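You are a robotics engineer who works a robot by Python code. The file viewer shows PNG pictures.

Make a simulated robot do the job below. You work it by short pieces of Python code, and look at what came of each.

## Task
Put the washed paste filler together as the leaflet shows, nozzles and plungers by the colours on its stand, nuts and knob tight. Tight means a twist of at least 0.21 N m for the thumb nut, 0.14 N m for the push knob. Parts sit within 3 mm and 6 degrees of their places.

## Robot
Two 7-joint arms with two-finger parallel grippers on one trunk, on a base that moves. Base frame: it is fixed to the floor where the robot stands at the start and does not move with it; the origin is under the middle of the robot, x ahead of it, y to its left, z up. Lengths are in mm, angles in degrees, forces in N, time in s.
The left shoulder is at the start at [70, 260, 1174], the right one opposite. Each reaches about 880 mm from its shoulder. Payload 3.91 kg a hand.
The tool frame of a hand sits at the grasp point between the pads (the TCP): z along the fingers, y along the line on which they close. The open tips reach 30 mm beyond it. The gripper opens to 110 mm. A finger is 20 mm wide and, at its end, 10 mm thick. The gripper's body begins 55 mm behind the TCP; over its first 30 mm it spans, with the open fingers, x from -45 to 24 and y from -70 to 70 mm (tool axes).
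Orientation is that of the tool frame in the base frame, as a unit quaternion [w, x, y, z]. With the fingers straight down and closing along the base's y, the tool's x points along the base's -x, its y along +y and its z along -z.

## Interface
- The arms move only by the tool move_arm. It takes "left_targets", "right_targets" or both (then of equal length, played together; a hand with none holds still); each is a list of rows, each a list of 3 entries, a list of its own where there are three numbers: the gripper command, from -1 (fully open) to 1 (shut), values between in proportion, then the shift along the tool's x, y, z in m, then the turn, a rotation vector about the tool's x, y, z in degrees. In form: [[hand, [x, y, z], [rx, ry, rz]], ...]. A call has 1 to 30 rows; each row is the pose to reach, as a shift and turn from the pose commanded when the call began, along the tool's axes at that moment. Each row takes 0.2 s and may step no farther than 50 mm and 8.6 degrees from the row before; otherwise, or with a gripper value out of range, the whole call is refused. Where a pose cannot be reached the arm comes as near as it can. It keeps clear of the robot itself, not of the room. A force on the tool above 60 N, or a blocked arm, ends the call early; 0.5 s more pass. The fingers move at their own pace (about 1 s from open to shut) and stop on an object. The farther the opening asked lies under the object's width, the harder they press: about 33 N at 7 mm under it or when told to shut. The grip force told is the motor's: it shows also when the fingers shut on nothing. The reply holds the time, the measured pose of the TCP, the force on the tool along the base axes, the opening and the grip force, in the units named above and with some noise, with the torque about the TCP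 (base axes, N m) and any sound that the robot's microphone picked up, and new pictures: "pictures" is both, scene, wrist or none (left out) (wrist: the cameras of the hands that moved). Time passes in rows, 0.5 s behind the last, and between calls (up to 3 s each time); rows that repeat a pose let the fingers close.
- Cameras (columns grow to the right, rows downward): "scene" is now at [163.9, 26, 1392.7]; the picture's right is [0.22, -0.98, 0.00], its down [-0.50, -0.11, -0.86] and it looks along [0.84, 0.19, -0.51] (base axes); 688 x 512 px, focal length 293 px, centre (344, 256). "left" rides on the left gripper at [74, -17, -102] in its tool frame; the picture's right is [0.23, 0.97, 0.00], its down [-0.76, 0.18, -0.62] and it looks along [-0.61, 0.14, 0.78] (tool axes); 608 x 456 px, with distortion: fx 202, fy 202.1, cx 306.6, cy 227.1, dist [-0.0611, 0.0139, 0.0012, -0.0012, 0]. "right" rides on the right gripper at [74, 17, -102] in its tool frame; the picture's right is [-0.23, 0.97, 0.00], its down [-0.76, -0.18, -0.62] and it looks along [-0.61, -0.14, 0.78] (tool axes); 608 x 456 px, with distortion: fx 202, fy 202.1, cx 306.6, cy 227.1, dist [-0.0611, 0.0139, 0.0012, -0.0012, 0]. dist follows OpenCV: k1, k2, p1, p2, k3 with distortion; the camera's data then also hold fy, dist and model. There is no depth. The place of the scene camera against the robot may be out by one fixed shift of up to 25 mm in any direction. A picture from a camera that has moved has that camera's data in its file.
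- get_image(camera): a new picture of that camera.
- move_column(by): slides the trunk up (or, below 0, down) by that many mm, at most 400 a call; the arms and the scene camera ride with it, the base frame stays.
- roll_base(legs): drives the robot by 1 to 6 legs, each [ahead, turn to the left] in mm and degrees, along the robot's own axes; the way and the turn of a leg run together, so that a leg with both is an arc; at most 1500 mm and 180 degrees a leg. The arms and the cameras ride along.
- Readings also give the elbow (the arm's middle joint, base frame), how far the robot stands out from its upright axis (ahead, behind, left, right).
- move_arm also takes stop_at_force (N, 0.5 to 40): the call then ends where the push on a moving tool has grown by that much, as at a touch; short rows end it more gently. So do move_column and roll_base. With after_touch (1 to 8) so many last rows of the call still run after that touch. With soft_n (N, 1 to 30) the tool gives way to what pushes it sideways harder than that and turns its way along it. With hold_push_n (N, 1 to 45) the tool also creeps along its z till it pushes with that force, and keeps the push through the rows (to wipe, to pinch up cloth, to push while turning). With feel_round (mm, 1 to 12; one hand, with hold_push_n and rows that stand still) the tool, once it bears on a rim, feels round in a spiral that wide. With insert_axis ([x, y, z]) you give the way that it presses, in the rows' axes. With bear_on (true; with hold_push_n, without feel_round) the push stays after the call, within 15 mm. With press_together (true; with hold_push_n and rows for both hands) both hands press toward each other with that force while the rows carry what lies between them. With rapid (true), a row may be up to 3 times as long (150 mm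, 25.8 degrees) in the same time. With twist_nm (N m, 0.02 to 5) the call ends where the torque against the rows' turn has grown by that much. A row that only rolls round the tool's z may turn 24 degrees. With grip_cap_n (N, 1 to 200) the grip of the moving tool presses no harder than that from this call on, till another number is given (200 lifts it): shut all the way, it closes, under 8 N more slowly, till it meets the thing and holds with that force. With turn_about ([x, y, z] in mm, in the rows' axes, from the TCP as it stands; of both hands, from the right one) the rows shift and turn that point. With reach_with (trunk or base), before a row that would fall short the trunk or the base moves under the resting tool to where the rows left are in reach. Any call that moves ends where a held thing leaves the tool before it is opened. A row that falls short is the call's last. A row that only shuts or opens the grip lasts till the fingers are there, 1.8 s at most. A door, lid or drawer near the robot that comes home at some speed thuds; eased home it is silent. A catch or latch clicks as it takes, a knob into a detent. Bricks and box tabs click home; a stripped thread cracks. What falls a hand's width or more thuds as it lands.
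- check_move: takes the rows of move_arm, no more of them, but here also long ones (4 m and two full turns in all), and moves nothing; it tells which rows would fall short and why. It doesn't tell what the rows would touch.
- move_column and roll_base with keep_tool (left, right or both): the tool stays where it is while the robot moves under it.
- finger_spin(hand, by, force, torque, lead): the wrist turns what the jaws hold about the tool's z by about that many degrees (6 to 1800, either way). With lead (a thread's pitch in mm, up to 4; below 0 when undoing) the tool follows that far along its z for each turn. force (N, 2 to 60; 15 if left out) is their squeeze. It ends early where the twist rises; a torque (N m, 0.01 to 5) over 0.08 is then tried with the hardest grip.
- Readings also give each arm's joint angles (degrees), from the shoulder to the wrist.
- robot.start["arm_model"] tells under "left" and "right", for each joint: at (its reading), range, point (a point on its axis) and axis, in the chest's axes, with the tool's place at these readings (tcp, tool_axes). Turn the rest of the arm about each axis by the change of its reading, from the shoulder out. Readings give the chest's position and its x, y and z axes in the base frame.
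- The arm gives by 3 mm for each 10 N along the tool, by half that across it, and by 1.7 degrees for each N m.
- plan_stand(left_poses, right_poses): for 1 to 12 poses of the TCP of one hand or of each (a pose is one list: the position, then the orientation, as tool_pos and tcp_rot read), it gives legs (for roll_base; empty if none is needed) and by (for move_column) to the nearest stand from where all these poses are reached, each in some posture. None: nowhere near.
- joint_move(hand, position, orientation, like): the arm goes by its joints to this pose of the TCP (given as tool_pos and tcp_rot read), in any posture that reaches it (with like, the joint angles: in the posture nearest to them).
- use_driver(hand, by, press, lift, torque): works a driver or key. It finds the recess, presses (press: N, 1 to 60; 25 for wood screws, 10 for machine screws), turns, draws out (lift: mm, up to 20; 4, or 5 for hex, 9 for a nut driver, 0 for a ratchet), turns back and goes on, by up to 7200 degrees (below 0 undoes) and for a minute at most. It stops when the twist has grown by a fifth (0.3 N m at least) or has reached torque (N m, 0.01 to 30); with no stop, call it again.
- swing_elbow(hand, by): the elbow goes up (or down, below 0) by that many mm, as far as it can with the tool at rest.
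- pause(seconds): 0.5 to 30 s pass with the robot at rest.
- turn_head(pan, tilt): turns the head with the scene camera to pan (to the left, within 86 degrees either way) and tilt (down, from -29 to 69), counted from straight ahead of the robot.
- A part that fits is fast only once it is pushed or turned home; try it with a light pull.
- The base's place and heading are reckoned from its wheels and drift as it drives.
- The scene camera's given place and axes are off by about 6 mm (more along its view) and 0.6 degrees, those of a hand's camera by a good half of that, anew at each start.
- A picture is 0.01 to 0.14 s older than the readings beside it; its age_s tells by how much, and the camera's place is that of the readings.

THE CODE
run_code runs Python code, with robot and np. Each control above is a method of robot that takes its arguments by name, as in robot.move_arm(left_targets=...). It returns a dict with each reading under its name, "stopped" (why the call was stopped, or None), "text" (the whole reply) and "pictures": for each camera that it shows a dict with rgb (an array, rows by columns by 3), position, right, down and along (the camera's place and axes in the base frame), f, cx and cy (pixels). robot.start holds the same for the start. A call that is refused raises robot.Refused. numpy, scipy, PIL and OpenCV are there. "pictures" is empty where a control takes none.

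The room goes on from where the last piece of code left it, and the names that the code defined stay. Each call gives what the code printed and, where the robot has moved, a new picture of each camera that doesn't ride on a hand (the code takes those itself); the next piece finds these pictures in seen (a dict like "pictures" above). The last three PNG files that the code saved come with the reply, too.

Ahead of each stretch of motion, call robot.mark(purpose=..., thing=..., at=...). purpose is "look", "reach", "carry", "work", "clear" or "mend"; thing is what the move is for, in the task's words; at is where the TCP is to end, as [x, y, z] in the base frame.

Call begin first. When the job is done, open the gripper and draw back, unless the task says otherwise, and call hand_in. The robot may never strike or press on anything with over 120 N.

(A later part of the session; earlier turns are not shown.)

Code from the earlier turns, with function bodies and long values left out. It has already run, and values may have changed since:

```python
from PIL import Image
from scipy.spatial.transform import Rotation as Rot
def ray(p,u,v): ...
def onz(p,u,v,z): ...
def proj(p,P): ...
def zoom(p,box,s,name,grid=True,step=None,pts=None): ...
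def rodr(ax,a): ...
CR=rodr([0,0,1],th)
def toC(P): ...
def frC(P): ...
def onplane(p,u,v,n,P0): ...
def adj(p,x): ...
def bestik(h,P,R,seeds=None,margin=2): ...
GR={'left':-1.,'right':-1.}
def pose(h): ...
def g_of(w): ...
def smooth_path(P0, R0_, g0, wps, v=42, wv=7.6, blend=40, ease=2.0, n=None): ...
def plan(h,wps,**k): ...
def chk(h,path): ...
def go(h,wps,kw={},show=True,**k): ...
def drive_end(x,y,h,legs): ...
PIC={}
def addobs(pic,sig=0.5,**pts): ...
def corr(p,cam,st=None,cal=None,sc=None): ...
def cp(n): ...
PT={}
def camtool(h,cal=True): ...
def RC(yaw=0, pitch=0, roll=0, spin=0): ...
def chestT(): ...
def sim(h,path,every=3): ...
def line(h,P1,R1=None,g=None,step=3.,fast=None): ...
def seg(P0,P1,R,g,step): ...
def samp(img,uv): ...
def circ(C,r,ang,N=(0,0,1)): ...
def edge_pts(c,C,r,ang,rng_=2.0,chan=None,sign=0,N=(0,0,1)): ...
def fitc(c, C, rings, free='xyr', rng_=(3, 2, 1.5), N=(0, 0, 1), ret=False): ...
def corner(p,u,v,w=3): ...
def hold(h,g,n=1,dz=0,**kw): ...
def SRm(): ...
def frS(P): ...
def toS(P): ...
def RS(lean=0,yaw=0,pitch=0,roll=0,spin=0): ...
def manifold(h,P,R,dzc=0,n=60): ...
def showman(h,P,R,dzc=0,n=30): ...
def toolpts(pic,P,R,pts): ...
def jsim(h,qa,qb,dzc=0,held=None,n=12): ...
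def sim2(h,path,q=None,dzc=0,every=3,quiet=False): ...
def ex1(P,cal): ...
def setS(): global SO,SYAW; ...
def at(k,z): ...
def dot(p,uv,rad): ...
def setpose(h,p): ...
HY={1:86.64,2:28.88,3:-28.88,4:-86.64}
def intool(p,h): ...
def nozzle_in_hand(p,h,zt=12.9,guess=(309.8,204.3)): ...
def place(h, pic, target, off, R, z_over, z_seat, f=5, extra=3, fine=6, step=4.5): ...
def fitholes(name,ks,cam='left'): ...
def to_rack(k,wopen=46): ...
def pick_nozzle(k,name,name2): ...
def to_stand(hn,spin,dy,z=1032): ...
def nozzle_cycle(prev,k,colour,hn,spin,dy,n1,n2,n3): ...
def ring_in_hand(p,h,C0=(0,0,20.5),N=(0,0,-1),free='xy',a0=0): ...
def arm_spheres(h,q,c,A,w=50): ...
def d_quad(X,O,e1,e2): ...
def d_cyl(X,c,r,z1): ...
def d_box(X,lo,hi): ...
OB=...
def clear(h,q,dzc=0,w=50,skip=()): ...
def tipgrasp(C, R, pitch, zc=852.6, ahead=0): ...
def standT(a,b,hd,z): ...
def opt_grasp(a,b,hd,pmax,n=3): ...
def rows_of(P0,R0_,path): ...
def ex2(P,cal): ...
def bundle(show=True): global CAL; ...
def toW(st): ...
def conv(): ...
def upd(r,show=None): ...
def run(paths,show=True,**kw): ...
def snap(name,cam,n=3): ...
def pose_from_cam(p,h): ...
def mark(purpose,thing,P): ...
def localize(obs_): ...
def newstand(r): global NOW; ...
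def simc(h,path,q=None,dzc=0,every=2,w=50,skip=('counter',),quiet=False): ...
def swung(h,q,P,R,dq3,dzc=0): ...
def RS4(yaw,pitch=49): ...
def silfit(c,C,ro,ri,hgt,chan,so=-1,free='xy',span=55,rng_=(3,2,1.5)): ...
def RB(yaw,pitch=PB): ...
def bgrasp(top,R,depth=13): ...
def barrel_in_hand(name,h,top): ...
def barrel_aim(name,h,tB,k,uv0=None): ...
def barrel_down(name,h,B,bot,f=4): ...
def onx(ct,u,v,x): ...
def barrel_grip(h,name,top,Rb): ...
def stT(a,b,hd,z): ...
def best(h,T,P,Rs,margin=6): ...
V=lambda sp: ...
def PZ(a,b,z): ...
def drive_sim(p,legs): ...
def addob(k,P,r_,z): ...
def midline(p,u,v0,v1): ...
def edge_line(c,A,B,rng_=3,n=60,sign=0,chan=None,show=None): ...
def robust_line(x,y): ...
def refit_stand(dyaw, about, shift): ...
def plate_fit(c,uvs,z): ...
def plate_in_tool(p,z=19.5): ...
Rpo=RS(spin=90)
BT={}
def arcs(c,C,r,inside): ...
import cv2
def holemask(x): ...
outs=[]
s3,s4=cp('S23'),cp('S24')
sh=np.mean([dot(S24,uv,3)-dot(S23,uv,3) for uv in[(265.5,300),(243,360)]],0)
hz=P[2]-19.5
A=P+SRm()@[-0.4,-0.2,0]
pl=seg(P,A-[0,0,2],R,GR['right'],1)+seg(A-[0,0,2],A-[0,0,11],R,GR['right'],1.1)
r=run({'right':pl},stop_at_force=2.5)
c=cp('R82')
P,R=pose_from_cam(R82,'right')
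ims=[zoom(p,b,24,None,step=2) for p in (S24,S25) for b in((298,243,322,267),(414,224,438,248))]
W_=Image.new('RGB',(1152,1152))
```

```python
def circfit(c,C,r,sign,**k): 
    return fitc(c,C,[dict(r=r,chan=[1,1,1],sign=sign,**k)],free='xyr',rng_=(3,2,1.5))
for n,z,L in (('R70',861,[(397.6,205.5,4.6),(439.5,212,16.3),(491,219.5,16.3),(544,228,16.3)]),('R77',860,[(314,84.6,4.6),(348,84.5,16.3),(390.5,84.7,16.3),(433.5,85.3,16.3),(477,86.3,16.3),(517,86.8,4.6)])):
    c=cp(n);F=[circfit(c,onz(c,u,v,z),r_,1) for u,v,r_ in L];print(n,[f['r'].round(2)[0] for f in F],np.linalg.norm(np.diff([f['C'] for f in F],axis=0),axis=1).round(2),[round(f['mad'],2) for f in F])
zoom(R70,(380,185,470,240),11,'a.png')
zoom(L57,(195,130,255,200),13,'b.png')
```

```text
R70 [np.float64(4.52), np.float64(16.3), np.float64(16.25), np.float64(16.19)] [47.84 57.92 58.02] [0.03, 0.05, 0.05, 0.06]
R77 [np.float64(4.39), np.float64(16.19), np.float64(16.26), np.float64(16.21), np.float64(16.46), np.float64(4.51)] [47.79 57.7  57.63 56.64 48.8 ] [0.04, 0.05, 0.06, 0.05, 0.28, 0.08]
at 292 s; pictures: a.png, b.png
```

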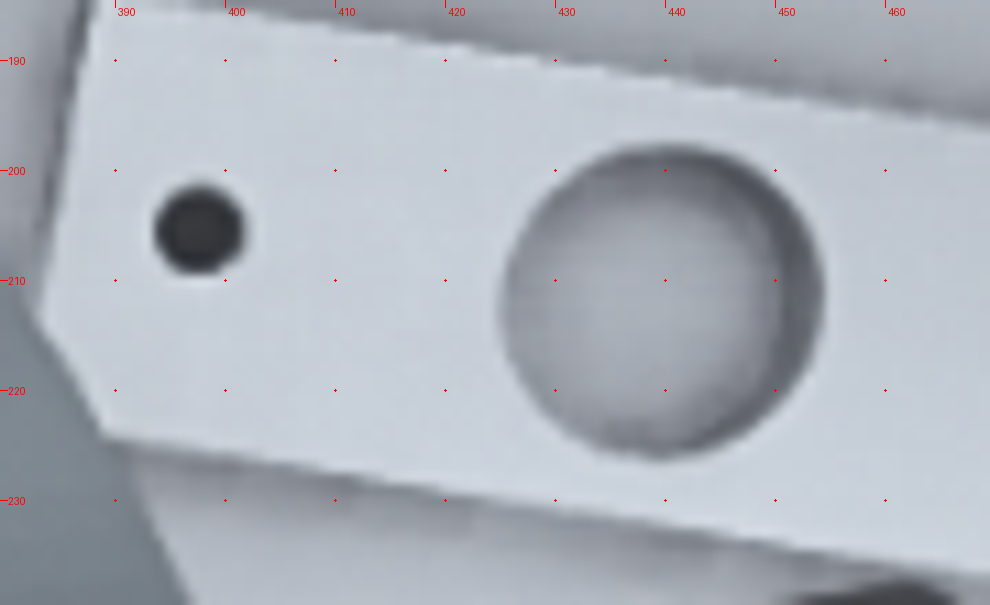

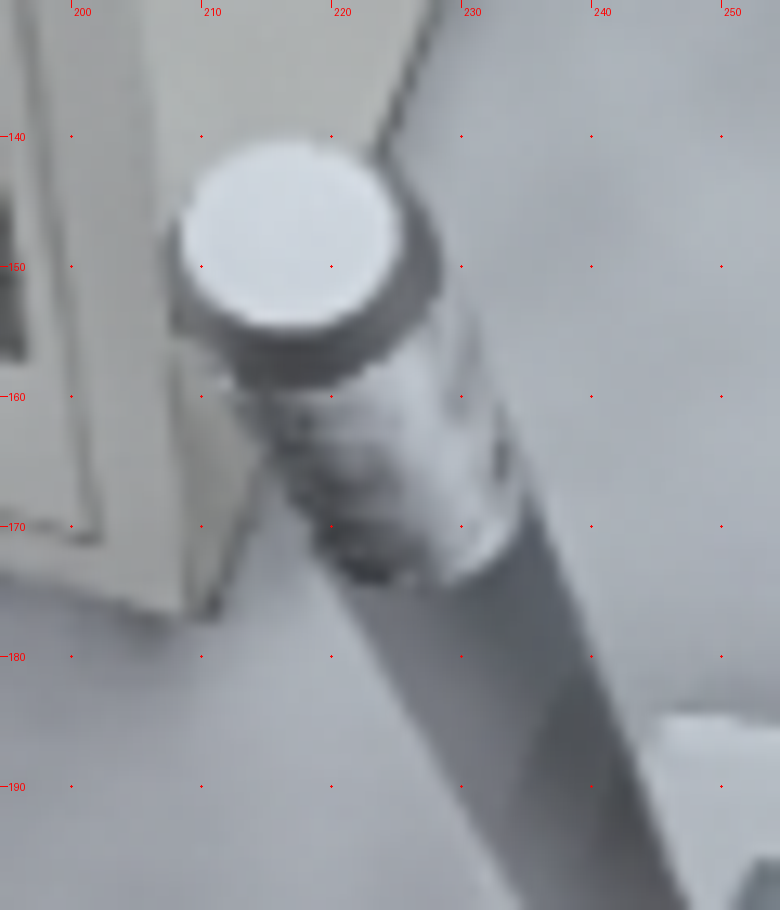

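```python
s=cp('S25');g=S25['rgb'].astype(float).mean(2)
def shaft(k,b):
    U=[]
    for z in np.arange(945,1025,2.):
        u,v=proj(s,frS([7,b,z]));v=int(round(v))
        if any(v==x[1] for x in U): continue
        row=g[v,int(u)-6:int(u)+8];bg=np.interp(np.arange(14),[0.5,12.5],[row[:2].mean(),row[-2:].mean()]);w=np.clip((bg-row)/(bg-row.min()),0,1);w[w<.15]=0
        U.append((int(u)-6+(w*np.arange(14)).sum()/w.sum(),v))
    return np.array(U)
ztop=1056.5+8
planes={}
for k,b in (('L',134.5),('R',-134.5)):
    U=shaft(k,b);o=np.array(s['position']);D=np.array([ray(s,*u)[1] for u in U]);az=np.arctan2(D[:,1],D[:,0]);print(k,len(U),np.degrees(az).round(2));planes[k]=np.median(az)
Hs=[]
for k in (1,2,4):
    C0=frS([7,HY[k],ztop]);d=o-C0;a0=np.degrees(np.arctan2(d[1],d[0]))+180
    f=fitc(s,C0,[dict(r=16.25,chan=[1,1,1],sign=1,ang=np.arange(-180,180,5.)+a0)],free='xy',rng_=(3,2,1.5,1.2));Hs.append(f['C']);print(k,toS(f['C']),f['mad'],f['n'])
Hs=np.array([toS(x) for x in Hs]);cb=np.mean(Hs[:,1]-[86.7,28.9,-86.7]);sc=(Hs[0,1]-Hs[2,1])/173.4;pa=np.polyfit(Hs[:,1],Hs[:,0],1);print(cb,sc,pa)
for k,sg in (('L',1),('R',-1)):
    b=cb+sg*134.5*sc;X=frS([np.polyval(pa,b),b,ztop]);n=np.array([-np.sin(planes[k]),np.cos(planes[k]),0]);print(k,'hole left of post plane by',((X-o)@n).round(2),'normal in S',(SRm().T@n).round(2))
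```

```text
L 19 [14.6  14.54 14.48 14.54 14.59 14.66 14.6  14.54 14.62 14.53 14.58 14.65 14.6  14.54 14.48 14.54 14.58 14.57 14.91]
R 20 [-20.33 -20.16 -20.17 -20.26 -20.19 -20.22 -20.25 -20.15 -20.2  -20.25 -20.14 -20.18 -20.23 -20.12 -20.17 -20.24 -20.22 -20.17 -20.1  -19.54]
1 [   6.49   87.33 1064.5 ] 0.08241125695314996 [72]
2 [   6.43   29.47 1064.5 ] 0.0897330934164024 [72]
4 [   6.14  -86.14 1064.5 ] 0.09284324510827166 [72]
0.5843306027001264 1.0003762516202415 [0.   6.33]
L hole left of post plane by 0.63 normal in S [-0.01  1.    0.  ]
R hole left of post plane by 0.69 normal in S [0.56 0.83 0.  ]
at 292 s; pictures: none, as the robot has not moved
```

```python
P,R=pose('right');A=P+SRm()@[-0.25,-0.85,0];g=GR['right']
pl=[(A+[0,0,0.2],R,g)]+seg(A,A-[0,0,6],R,g,1.0)+seg(A-[0,0,6],A-[0,0,20],R,g,2.4)+seg(A-[0,0,20],A-[0,0,27.5],R,g,1.3)
r=run({'right':pl},stop_at_force=5)
snap('R83','right');print(plate_in_tool(R83).round(2));snap('S26','scene');zoom(S26,(290,215,450,300),7,'b.png')
```

```text
right C [ 230.7 -797.8 1064.6] F [-0.1, 0.4, -2.8] T [-0.02, -0.02, -0.01] w 45.8 g 32.9 q [96, 37, -114, 110, -69, -2, 86] elb [  205. -1013.  1421.]
  t 295.7 stopped: stopped in row 14 (right hand): the force on the tool changed by as much as was asked; the commanded pose now lies on the row's line, as far along as  ['stops so far: 1']
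[[ 87.52  -0.19  16.01   0.14  70.  ]
 [ 30.5   -0.41  16.17   0.09  89.  ]
 [-27.88  -0.64  16.36   0.1   90.  ]]
at 296 s; pictures: scene, b.png
```

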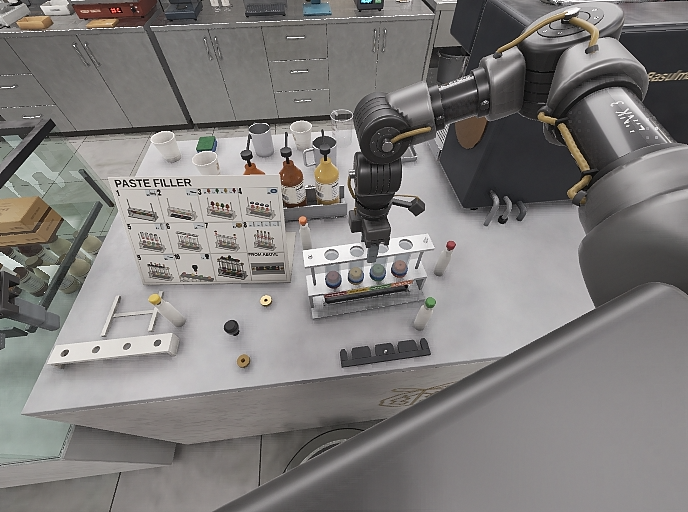

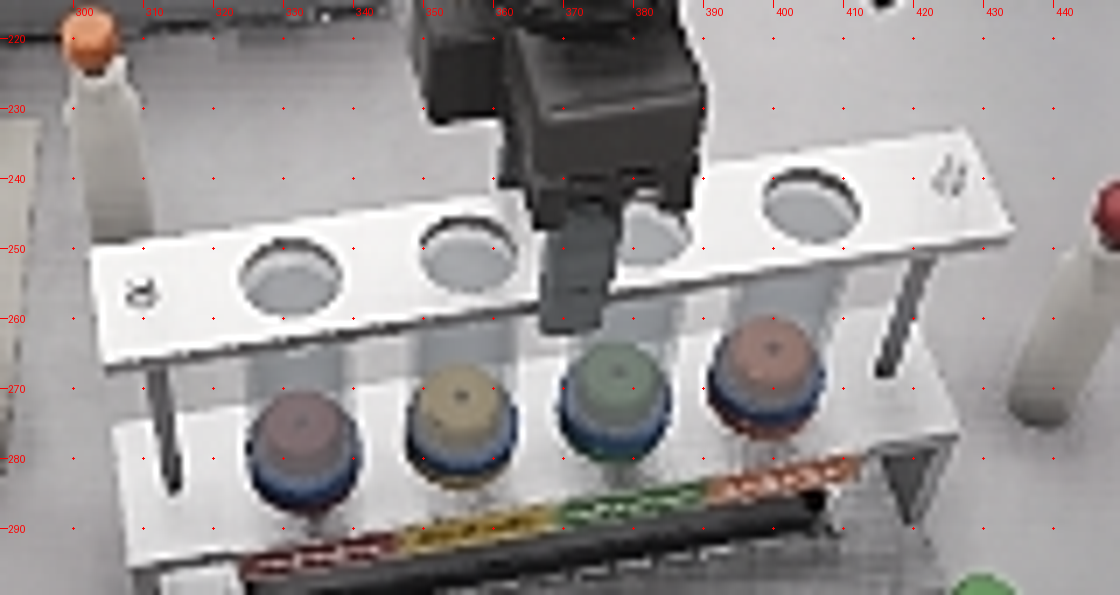

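```python
c=cp('R83');P,R=pose_from_cam(R83,'right');print(toS(P),np.degrees(Rot.from_matrix(Rpo.T@R).as_rotvec()))
ct=intool(R83,'right');ct0=intool(R82,'right')
for x in (86.64,28.88,-28.88):
    f=fitc(ct,[x+1,-.5,19.5],[dict(r=16.22,chan=[1,1,1],sign=0)],free='xyz',rng_=(3,2,1.5),N=(0,0,-1));print(f['C'].round(2),toS(P+R@f['C']).round(2))
print('dot4',toS(onz(c,*dot(R83,proj(c,frS([1.75,-85,962.3])),6),962.3)))
zoom(R83,(200,0,400,270),3.8,'a.png')
snap('S26','scene',12)
ims=[zoom(S26,b,24,None,step=2) for b in((298,246,322,270),(414,229,438,253))]
W_=Image.new('RGB',(1152,576));[W_.paste(im,(576*k,0)) for k,im in enumerate(ims)];W_.save('b.png')
snap('L79','left',8);zoom(L79,(480,130,608,250),8,'c.png',grid=False)
```

```text
[   3.02    2.02 1065.88] [-0.15 -0.09  0.23]
[87.71 -0.4  21.14] [   3.02  -85.66 1044.6 ]
[30.37 -0.46 19.86] [   3.31  -28.32 1045.97]
[-27.01  -0.49  18.45] [   3.57   29.06 1047.47]
dot4 [  3.56 -85.5  962.3 ]
at 296 s; pictures: a.png, b.png, c.png
```

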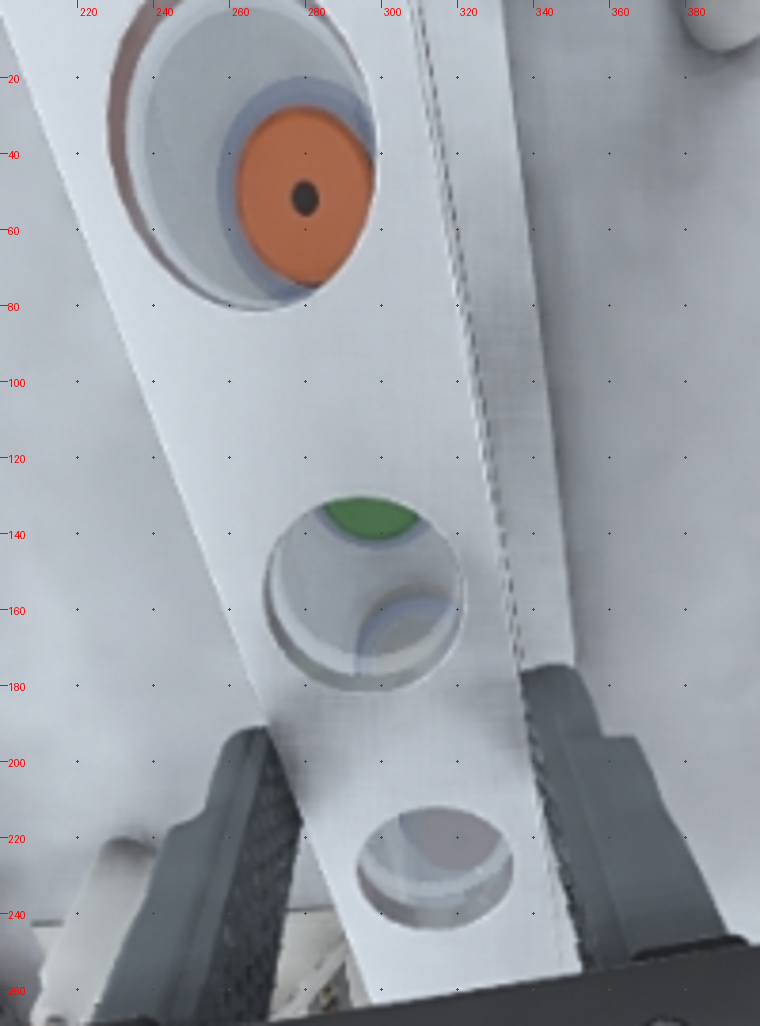

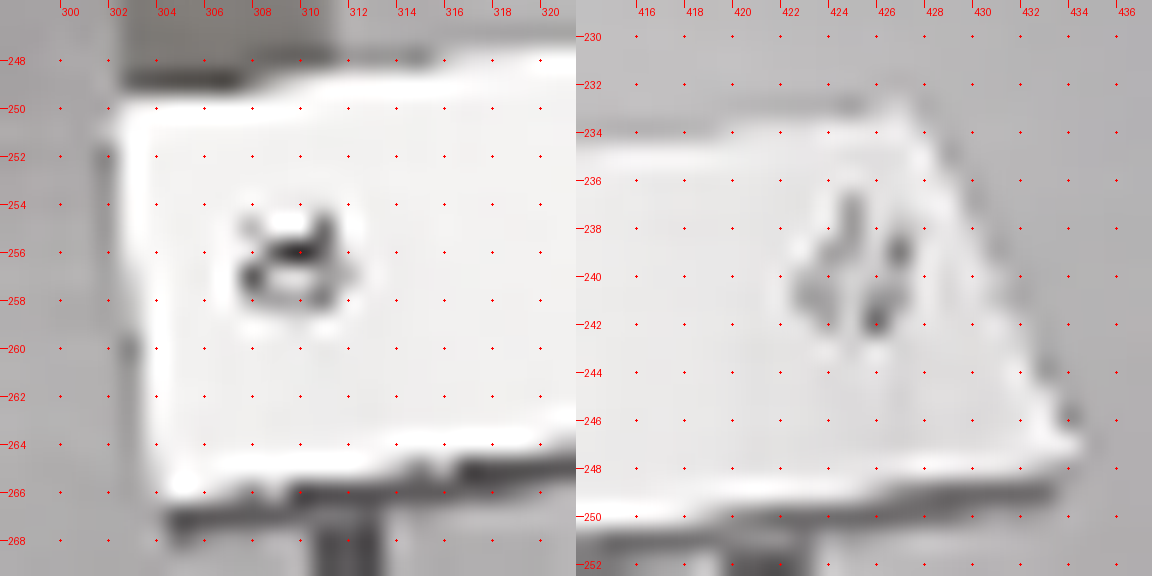

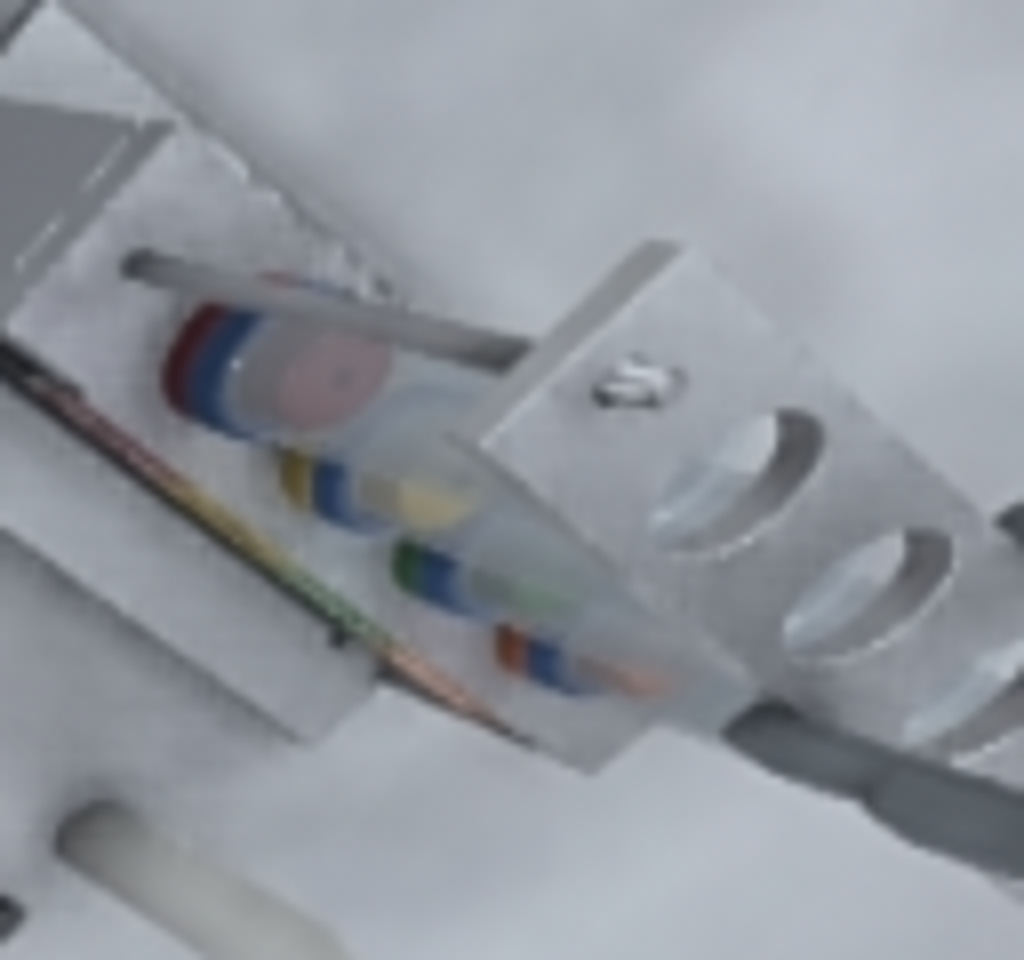

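```python
def scene_plate(name,zc,slope):
    s=cp(name);g=PIC[name][0]['rgb'].astype(float).mean(2);o=np.array(s['position']);planes={}
    for k,b in (('L',134.5),('R',-134.5)):
        U=[]
        for z in np.arange(945,1000,2.):
            u,v=proj(s,frS([7,b,z]));v=int(round(v))
            if any(v==x[1] for x in U): continue
            row=g[v,int(u)-6:int(u)+8];bg=np.interp(np.arange(14),[0.5,12.5],[row[:2].mean(),row[-2:].mean()]);w=np.clip((bg-row)/(bg-row.min()),0,1);w[w<.15]=0
            U.append((int(u)-6+(w*np.arange(14)).sum()/w.sum(),v))
        D=np.array([ray(s,*u)[1] for u in U]);planes[k]=np.median(np.arctan2(D[:,1],D[:,0]))
    Hs=[]
    for k in (1,2,4):
        f=fitc(s,frS([7,HY[k],zc+slope*HY[k]]),[dict(r=16.25,chan=[1,1,1],sign=1)],free='xy',rng_=(3,2,1.5,1.2));Hs.append(toS(f['C']))
    Hs=np.array(Hs);print(Hs.round(2));cb=np.mean(Hs[:,1]-[86.7,28.9,-86.7]);sc=(Hs[0,1]-Hs[2,1])/173.4;pa=np.polyfit(Hs[:,1],Hs[:,0],1)
    for k,sg in (('L',1),('R',-1)):
        b=cb+sg*134.5*sc;X=frS([np.polyval(pa,b),b,zc]);n=np.array([-np.sin(planes[k]),np.cos(planes[k]),0]);print(k,'hole left of post plane by',((X-o)@n).round(2))
scene_plate('S26',1045.5,0.025)
def edge3(c,uvA,uvB,zf):
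    Xe,E=edge_line(c,onz(c,*uvA,zf(-85)),onz(c,*uvB,zf(-85)),n=100,rng_=2.5);S_=np.array([toS(x) for x in Xe])
    for _ in range(3): S_=np.array([toS(onz(c,*e,zf(x[1]))) for e,x in zip(E,S_)])
    pp,m=robust_line(S_[:,1],S_[:,0]);print('edge',pp[0].round(2),'yaw',np.degrees(-pp[1]).round(2),m.round(2),len(Xe))
for nm,dk,zf in (('R83',((332,4),(351,170)),lambda b:1046.7+.025*b),('R82',((330.5,4),(349,170)),lambda b:1065.7)):
    c=cp(nm);edge3(c,*dk,lambda b:932);edge3(c,(200,6),(268,182),zf);edge3(c,(307.5,6),(336,170),zf)
```

```text
[[   7.35   86.95 1047.67]
 [   6.98   28.74 1046.22]
 [   7.33  -87.57 1043.33]]
L hole left of post plane by 0.69
R hole left of post plane by 0.15
edge -44.66 yaw -0.18 0.1 100
edge 26.03 yaw -0.31 0.05 100
edge -19.93 yaw 0.17 0.29 95
edge -45.87 yaw 0.02 0.11 100
edge 25.87 yaw -0.3 0.03 100
edge -19.57 yaw -0.05 0.12 98
at 296 s; pictures: none, as the robot has not moved
```

```python
P,R=pose('right');g=GR['right'];A=P+SRm()@[0,-0.35,0]
mark('work','clamp plate',P-[0,0,4])
Yw=lambda d:rodr([0,0,1],np.radians(d))@R
pl=[(A,Yw(d),g) for d in (0.15,0.15,0.15,0.45,0.8,0.5,0.1,-0.3,-0.6,-0.3,0.05,0.05,0.05)]
r=run({'right':pl},hold_push_n=6)
snap('R84','right');ct=intool(R84,'right');P,R=pose_from_cam(R84,'right')
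for x in (86.64,28.88,-28.88):
    f=fitc(ct,[x+1,-.5,19.5],[dict(r=16.22,chan=[1,1,1],sign=0)],free='xyz',rng_=(3,2,1.5),N=(0,0,-1));print(f['C'].round(2),toS(P+R@f['C']).round(2))
snap('S27','scene',6);zoom(S27,(290,215,450,300),7,'b.png')
```

```text
right C [ 231.4 -797.7 1062.1] F [1.8, 0.0, 3.5] T [-0.27, -0.11, 0.0] w 45.8 g 32.4 q [95, 36, -114, 110, -69, -3, 86] elb [  207. -1011.  1417.]
  t 298.6 stopped: None ['stops so far: 1']
[87.73 -0.32 20.75] [   3.    -86.95 1041.45]
[30.28 -0.5  20.02] [   3.39  -29.49 1041.64]
[-27.13  -0.53  18.67] [   3.63   27.94 1042.44]
at 299 s; pictures: scene, b.png
```

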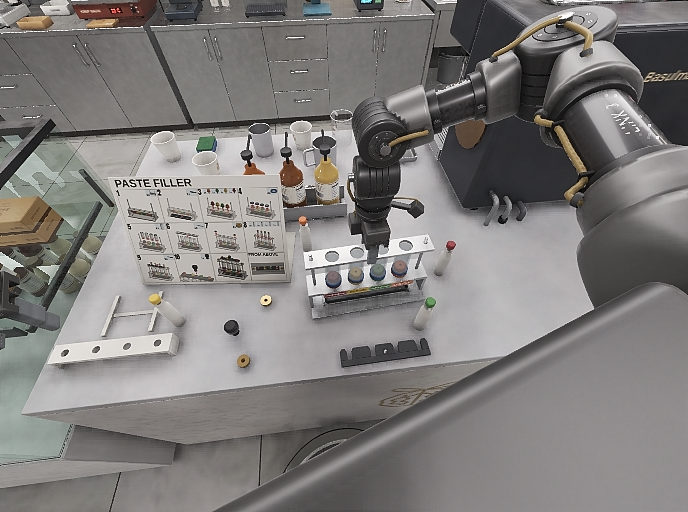

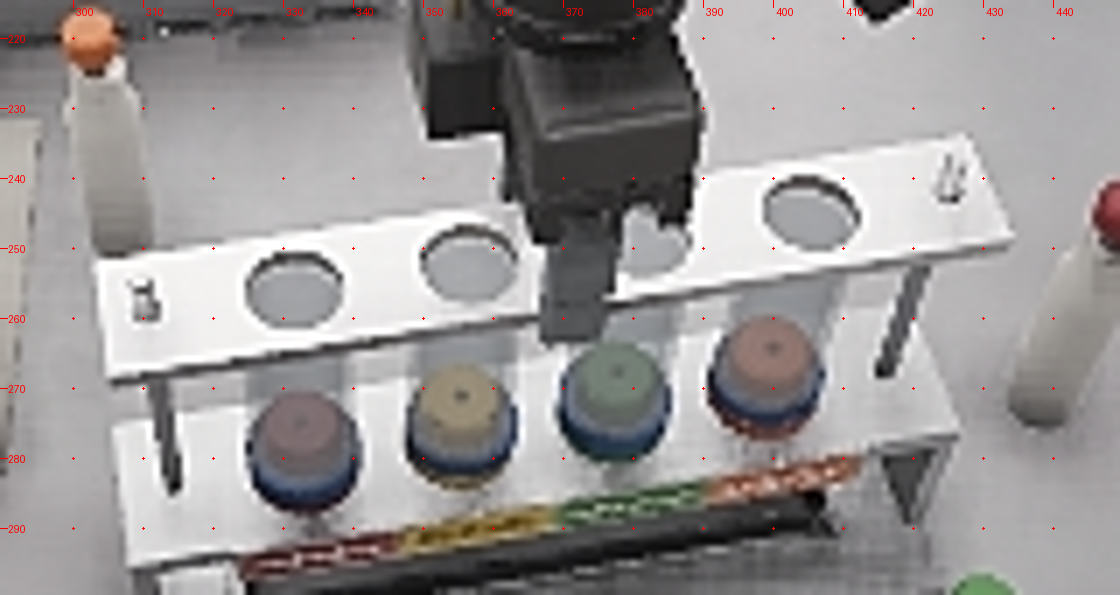

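```python
def d_boxS(X,lo,hi):
    Y=np.array([toS(frC(x)) for x in X]);d=np.maximum(np.array(lo)-Y,Y-np.array(hi));return np.linalg.norm(np.clip(d,0,None),axis=1)+np.minimum(d.max(1),0)
OB['plate']=lambda X:d_boxS(X,[-23,-152,1033],[23,152,1041]);OB['stand']=lambda X:d_boxS(X,[-32,-157,850],[32,157,932])
addob('knob',PT['knob'],17,894)
P,R=pose('right');n2=at('nut2',865);n1=at('nut1',865)
for nm,N_ in (('n2',n2),('n1',n1)):
  for sp in (60,100,135,170):
    Rn=RC(spin=sp);Hn=np.r_[N_[:2],925]
    p1=smooth_path(P+[0,0,35],R,0,[(P+CR@[-8,60,50],R),(Hn+CR@[0,-35,165],Rn),(Hn+[0,0,60],Rn),(Hn,Rn)],v=40)
    q,e,mc=simc('right',p1[2:]+seg(Hn,Hn-[0,0,43],Rn,0,15),w=46,quiet=True);print(nm,sp,len(p1),e,mc,q.round(),clear('right',q,0,46,('counter',))[:3])
```

```text
n2 60 13 0.0 (21, 'leaf', 'finger') [  71.  -13. -123.   40.  -58.    8.  108.] [(21, 'leaf', 'finger'), (52, 'knob', 'finger'), (58, 'plate', 'j6')]
n2 100 13 0.0 (20, 'leaf', 'finger') [  72.  -14. -127.   42.  -55.   11.   72.] [(20, 'leaf', 'finger'), (35, 'postL', 'camera'), (36, 'plate', 'camera')]
n2 135 14 0.0 (24, 'postL', 'finger') [  73.  -14. -130.   43.  -53.   13.   40.] [(29, 'leaf', 'finger'), (52, 'plate', 'camera'), (65, 'postL', 'camera')]
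n2 170 18 0.0 (20, 'postL', 'finger') [  74.  -15. -134.   45.  -50.   15.    8.] [(35, 'leaf', 'camera'), (57, 'plate', 'j6'), (61, 'stand', 'housing')]
n1 60 15 0.0 (26, 'postL', 'finger') [  71.  -19. -122.   63.  -60.   -6.  133.] [(40, 'knob', 'finger'), (148, 'stand', 'housing'), (149, 'plate', 'j6')]
n1 100 15 0.0 (26, 'knob', 'finger') [  72.  -20. -124.   64.  -58.   -4.   95.] [(26, 'knob', 'finger'), (143, 'stand', 'camera'), (144, 'plate', 'camera')]
n1 135 15 0.0 (28, 'postL', 'finger') [  73.  -21. -127.   65.  -56.   -2.   62.] [(30, 'knob', 'finger'), (119, 'plate', 'camera'), (121, 'stand', 'camera')]
n1 170 18 0.0 (24, 'postL', 'finger') [  74.  -21. -129.   65.  -54.   -1.   29.] [(45, 'knob', 'finger'), (136, 'plate', 'camera'), (139, 'stand', 'camera')]
at 299 s; pictures: none, as the robot has not moved
```

```python
P,R=setpose('right',R84);g=g_of(54)
Rn=RC(spin=140);Hn=np.r_[n2[:2],925]
up=[(P,R,g),(P,R,g)]+seg(P,P+[0,0,36],R,g,18)
p1=smooth_path(P+[0,0,36],R,g,[(P+CR@[-6,55,58],R),(Hn+CR@[-12,-35,180],Rn,g_of(46)),(Hn+CR@[-4,0,70],Rn),(Hn,Rn)],v=40)
t=chk('right',up+p1+seg(Hn,Hn-[0,0,43],Rn,g_of(46),45));print(t,simc('right',p1[1:],w=50,quiet=True))
if t.startswith('every'):
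    mark('clear','clamp plate',P+[0,0,36]);r=run({'right':up},show=False)
    mark('reach','thumb nut',np.r_[n2[:2],882.5]);r=run({'right':p1})
    snap('R85','right');zoom(R85,(200,80,420,280),4.8,'a.png')
    snap('S28','scene',6);zoom(S28,(290,215,450,300),7,'b.png')
```

```text
every row is in reach (array([  79.4 ,  -11.11, -126.76,   53.56,  -55.42,   10.78,   38.53]), np.float64(0.0), (35, 'postL', 'finger'))
right C [ 225.6 -527.5  924.5] F [0.3, 0.7, -0.2] T [-0.01, 0.0, 0.01] w 46.4 g 0.0 q [80, -11, -127, 53, -55, 12, 38] elb [ 152. -714. 1315.]
  t 303.9 stopped: None ['stops so far: 1']
at 304 s; pictures: scene, a.png, b.png
```

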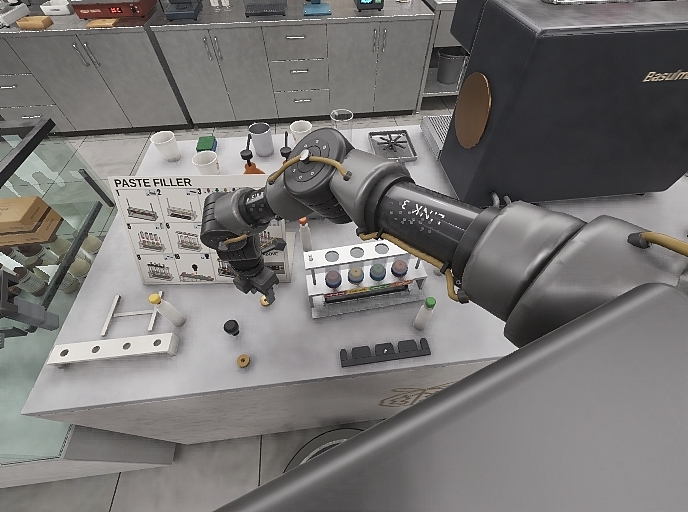

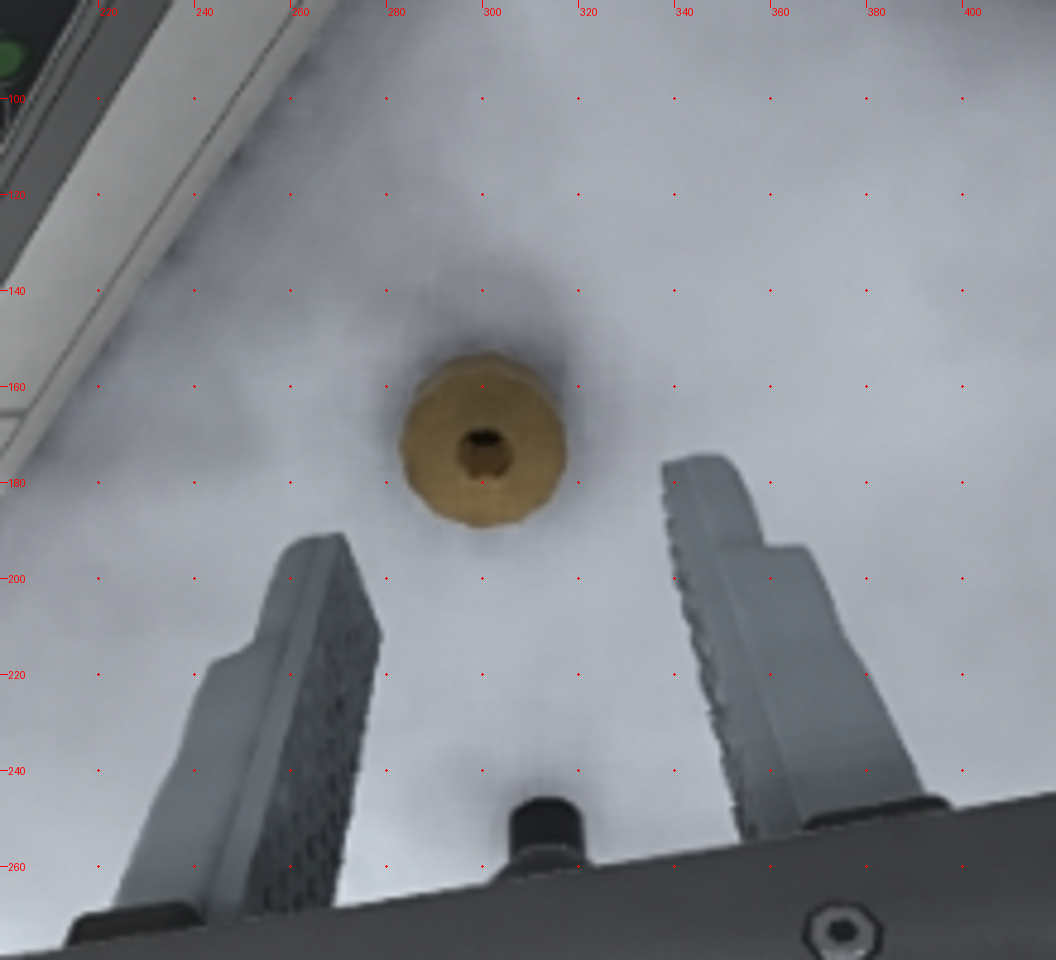

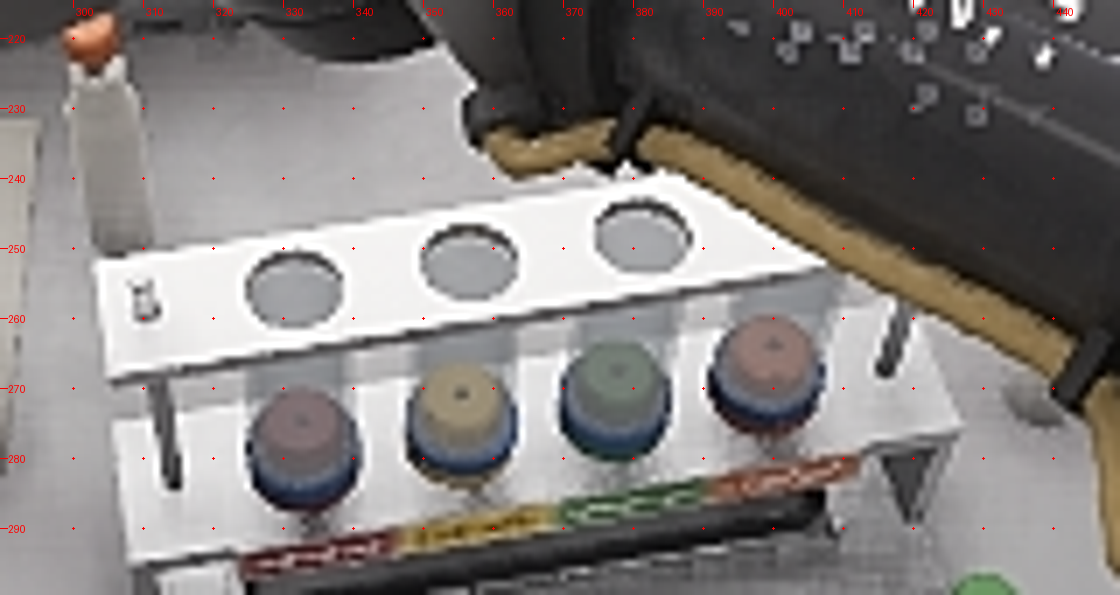

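```python
YB=[1,.3,-1.3]
def nutfit(c,C0,hgt=12.5,free='xyr'):
    d=np.array(c['position'])-C0;a0=np.degrees(np.arctan2(d[1],d[0]))
    f=fitc(c,C0,[dict(r=15,chan=YB,sign=-1,ang=np.arange(80,281,3.)+a0),dict(r=4.7,chan=[1,1,1],sign=1,ang=np.arange(-180,180,6.)+a0)],free=free,rng_=(3,2,1.5));return f,a0
c=cp('R85');P,R=pose_from_cam(R85,'right')
f,a0=nutfit(c,onz(c,300.6,173.5,865));print(toC(f['C']),f['r'],f['mad'],f['n'])
b=fitc(c,f['C']-[0,0,12],[dict(r=f['r'][0],chan=YB,sign=-1,ang=np.arange(-60,61,3.)+a0)],free='z');print(toC(b['C']),b['mad'],b['n'])
print(toC(P),R.T@(f['C']-P))
zoom(R85,(275,145,325,195),18,'a.png',pts=np.vstack([f['out'],b['out']]))
```

```text
[ 231.09 -524.15  865.  ] [14.68  4.85] 0.1462631401875174 [67, 60]
[ 231.09 -524.15  855.57] 0.25720829678916385 [41]
[ 226.94 -527.21  925.2 ] [ 1.43 -5.2  60.18]
at 304 s; pictures: a.png
```

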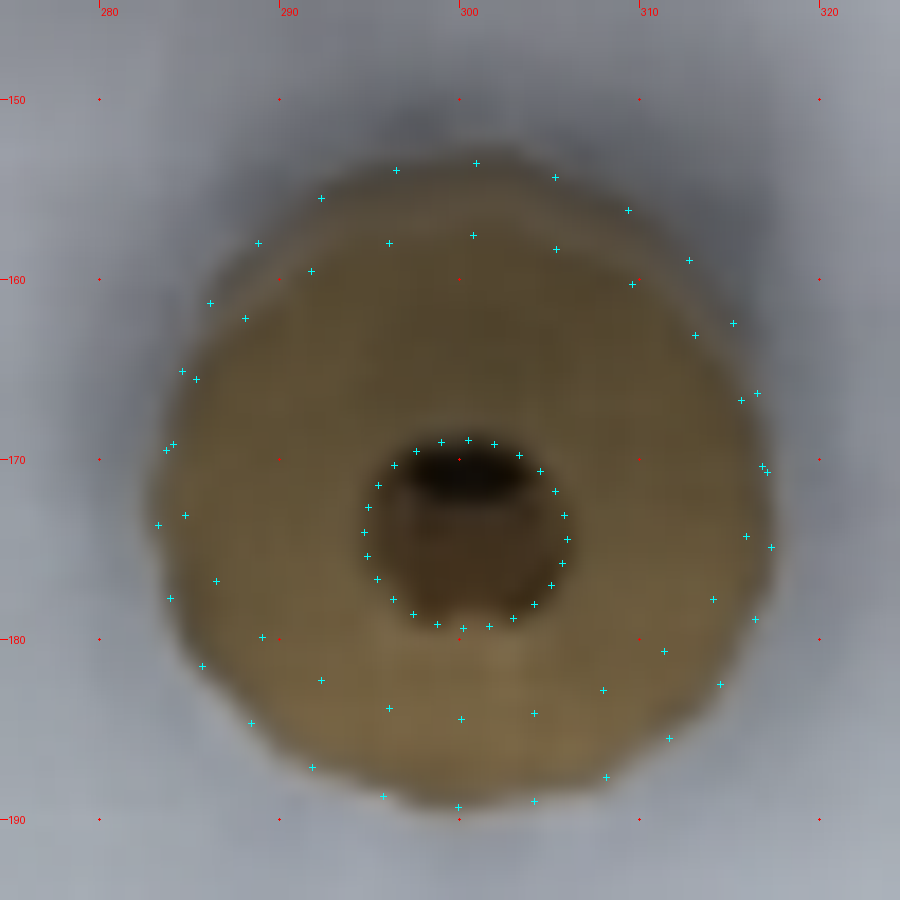

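```python
def nut_pos(name,uv,zc=852.7):
    c=cp(name);z=867
    for _ in range(3):
        f,a0=nutfit(c,onz(c,*uv,z))
        b=fitc(c,f['C']-[0,0,z-zc],[dict(r=f['r'][1],chan=[1,1,1],sign=1,ang=np.arange(150,211,4.)+a0)],free='z',rng_=(1.5,1.2))
        z=z+(zc-b['C'][2]);uv=f['uv']
    print('top',toC(f['C']).round(2),'r',f['r'].round(2),'bore depth',round(f['C'][2]-b['C'][2],1),b['n']);return f['C']
N2=nut_pos('R85',(300.5,174.2))
P,R=setpose('right',R85);G=np.r_[N2[:2],884.0]-Rn@[0,-.5,0]
mark('reach','thumb nut',G)
r=go('right',[(G+[0,0,20],Rn),(G,Rn)],v=14,show=False)
snap('R86','right');c=cp('R86');P,R=pose_from_cam(R86,'right');N2b=nut_pos('R86',proj(c,N2));print(R.T@(N2b-P),R.T@(N2-P))
zoom(R86,(250,150,370,260),9,'a.png')
```

```text
top [ 231.57 -524.86  866.86] r [14.51  4.79] bore depth 14.2 [16]
top [ 230.17 -524.31  866.71] r [14.66  4.98] bore depth 14.0 [14]
[-0.02 -0.35 17.41] [ 1.41 -0.83 17.26]
at 305 s; pictures: scene, a.png
```

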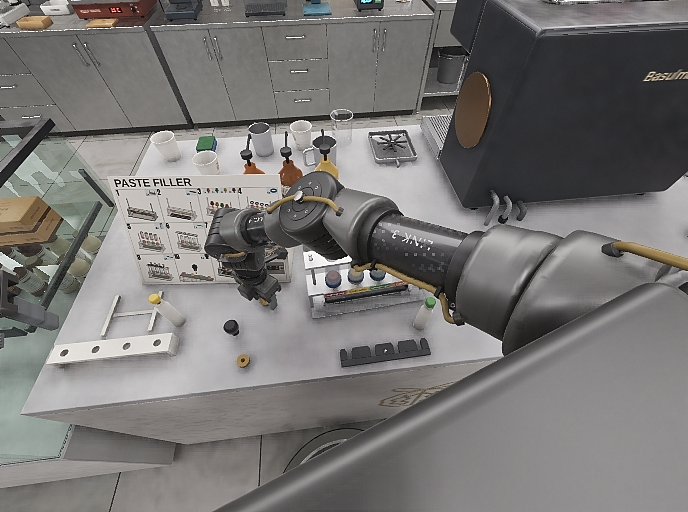

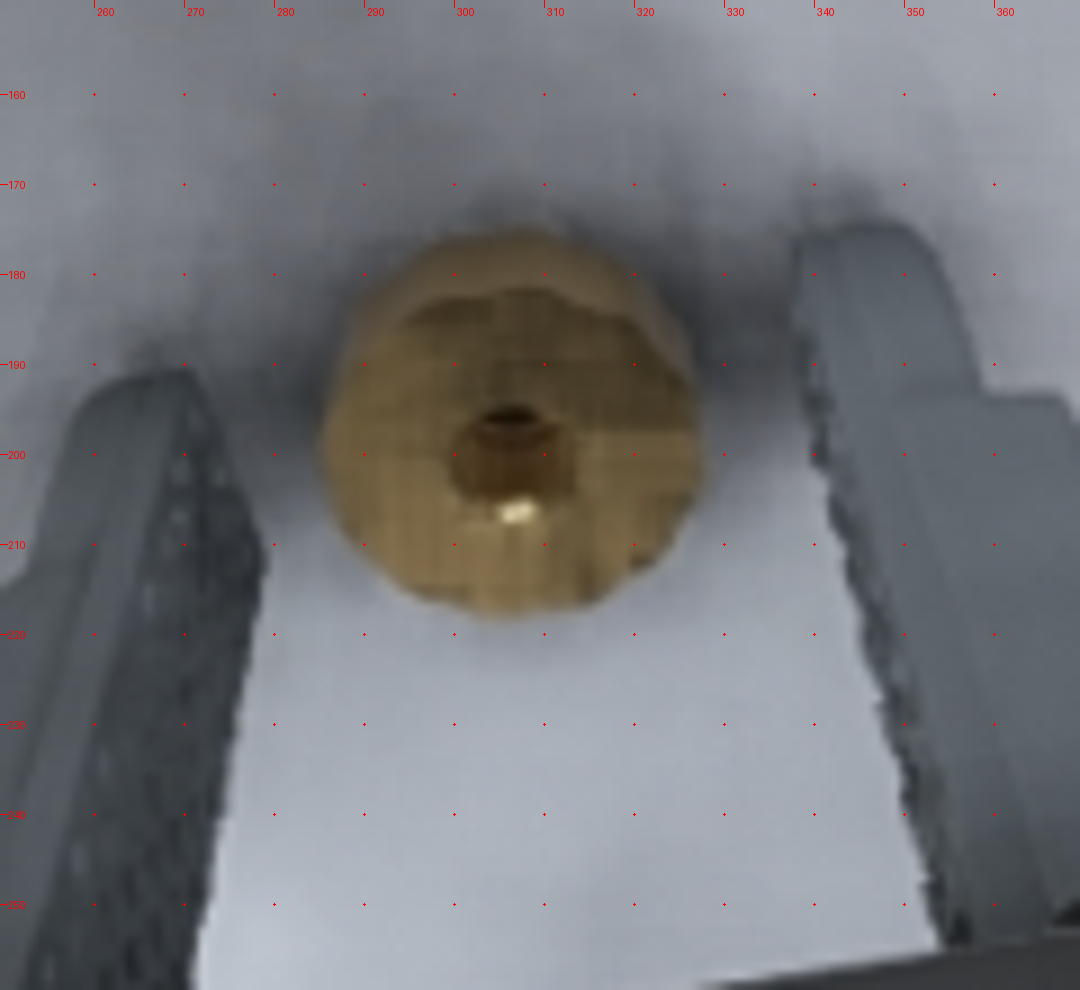

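```python
r=run({'right':[(*pose('right'),g_of(20))]},grip_cap_n=20)
snap('R87','right');ct=intool(R87,'right')
def nut_in_hand(p):
    ct=intool(p,'right')
    f=fitc(ct,[0,-.5,17.4],[dict(r=14.6,chan=YB,sign=-1,ang=np.r_[np.arange(130,231,3.)]),dict(r=4.85,chan=[1,1,1],sign=1,ang=np.r_[np.arange(-120,121,6.)])],free='xy',rng_=(2.5,2,1.5),N=(0,0,-1));print('nut in hand',f['C'].round(2),round(f['mad'],2),f['n']);return f
nT=nut_in_hand(R87)['C']
PL=frS([2.5,134.5+1,0]);Hn=np.r_[PL[:2],1119]
mark('carry','thumb nut',np.r_[PL[:2],1084])
P,R=pose('right')
p2=plan('right',[(P+[0,0,70],Rn),(P+CR@[-8,-15,190],Rn),(Hn+CR@[0,45,8],Rn),(Hn,Rn)],v=36)
t=chk('right',p2+seg(Hn,Hn-[0,0,48],Rn,GR['right'],48));print(t,simc('right',p2,w=30,quiet=True))
if t.startswith('every'):
    r=run({'right':p2});snap('R88','right');zoom(R88,(250,120,370,240),8,'a.png')
```

```text
right C [ 229.8 -526.5  882.3] F [0.2, 0.0, 0.1] T [0.02, 0.0, 0.0] w 28.7 g 18.2 q [72, -15, -125, 38, -57, 11, 29] elb [ 128. -700. 1268.]
  t 306.6 stopped: None ['stops so far: 1']
nut in hand [-0.05 -0.68 17.4 ] 0.18 [34, 33]
every row is in reach (array([  98.55,   18.04, -107.11,  100.68,  -74.34,    5.33,   49.2 ]), np.float64(0.0), (35, 'leaf', 'finger'))
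right C [ 223.6 -663.5 1119.6] F [-0.5, -0.9, -1.2] T [0.01, 0.03, 0.02] w 28.6 g 18.5 q [102, 17, -114, 102, -68, 8, 51] elb [ 213. -887. 1467.]
  t 309.5 stopped: None ['stops so far: 1']
at 309 s; pictures: scene, a.png
```

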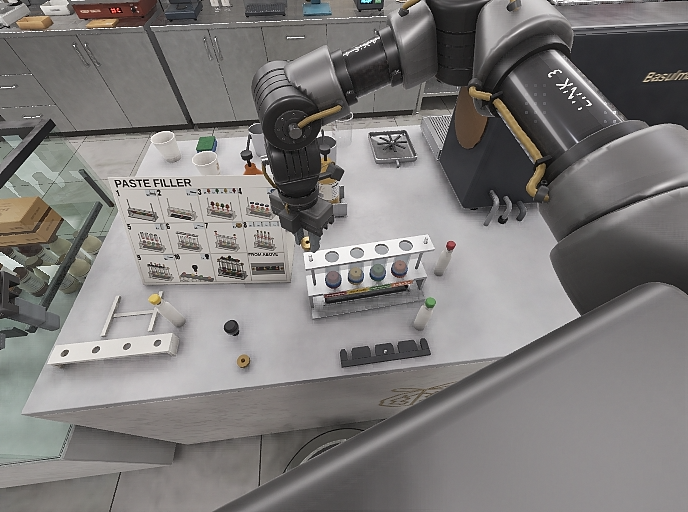

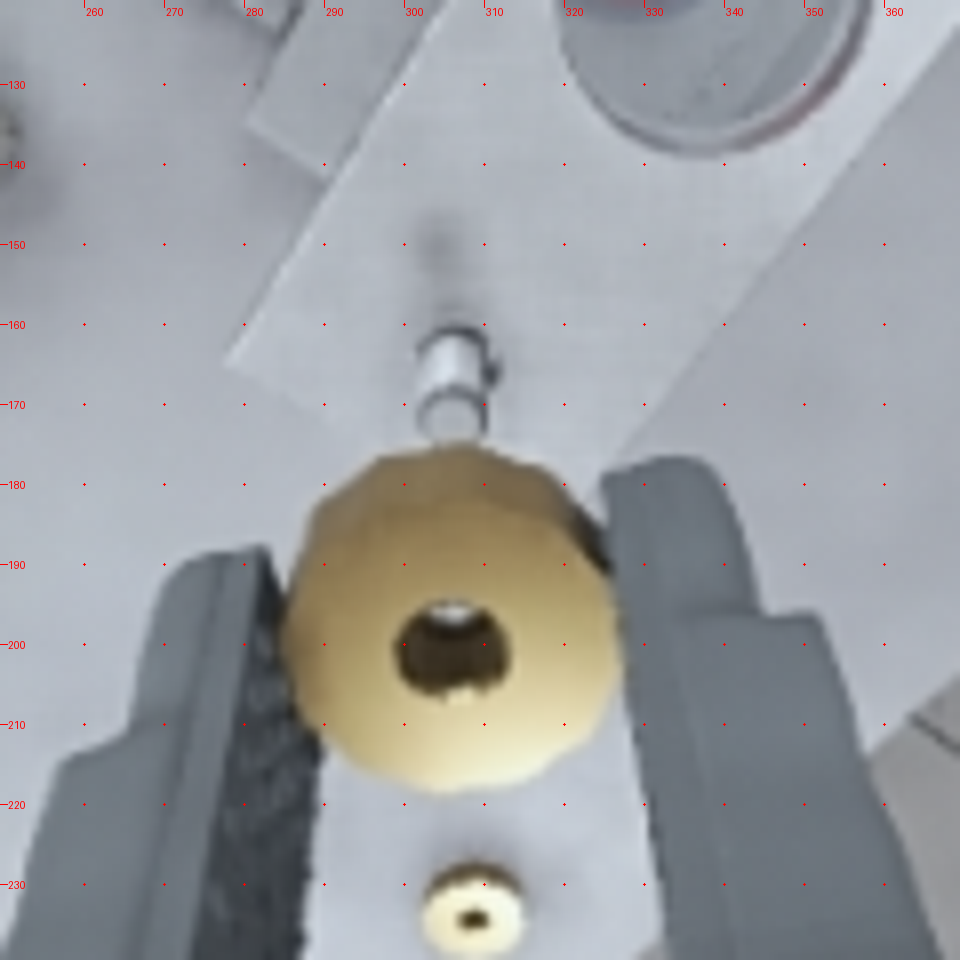

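```python
c=cp('R88');P,R=pose_from_cam(R88,'right');nT=nut_in_hand(R88)['C']
h1f=fitc(c,frS([3,87,1041.5]),[dict(r=16.22,chan=[1,1,1],sign=1)],free='xyz',rng_=(4,2.5,1.5));print('hole1',toS(h1f['C']),h1f['mad'])
d=np.array(c['position'])-PL;a0=np.degrees(np.arctan2(d[1],d[0]))
zt=h1f['C'][2]+16
pf=fitc(c,onz(c,306,172.2,zt),[dict(r=2.95,chan=[1,1,1],sign=-1,ang=np.arange(-110,111,6.)+a0)],free='xy',rng_=(1.5,1.2));print('post',toS(pf['C']),pf['mad'],pf['n'])
hf=fitc(c,np.r_[pf['C'][:2],h1f['C'][2]],[dict(r=4.5,chan=[1,1,1],sign=1,ang=np.arange(-90,91,6.)+a0)],free='xy',rng_=(1.5,1.2));print('small hole',toS(hf['C']),hf['mad'],hf['n'])
nw=P+R@np.r_[nT[:2],31.5];print('nut bore foot',toS(nw),'tilt',np.degrees(Rot.from_matrix(Rn.T@R).as_rotvec()))
zoom(R88,(290,152,322,184),28,'a.png',pts=np.vstack([pf['out'],hf['out']]))
```

```text
nut in hand [-0.24 -0.68 17.4 ] 0.15 [34, 35]
hole1 [   1.89   88.48 1042.21] 0.11973277366859225
post [   2.26  136.8  1058.21] 0.1578076467760456 [37]
small hole [   2.94  135.82 1042.21] 0.08805902476841583 [30]
nut bore foot [   1.8   137.57 1088.99] tilt [ 0.26  0.07 -0.03]
at 309 s; pictures: a.png
```

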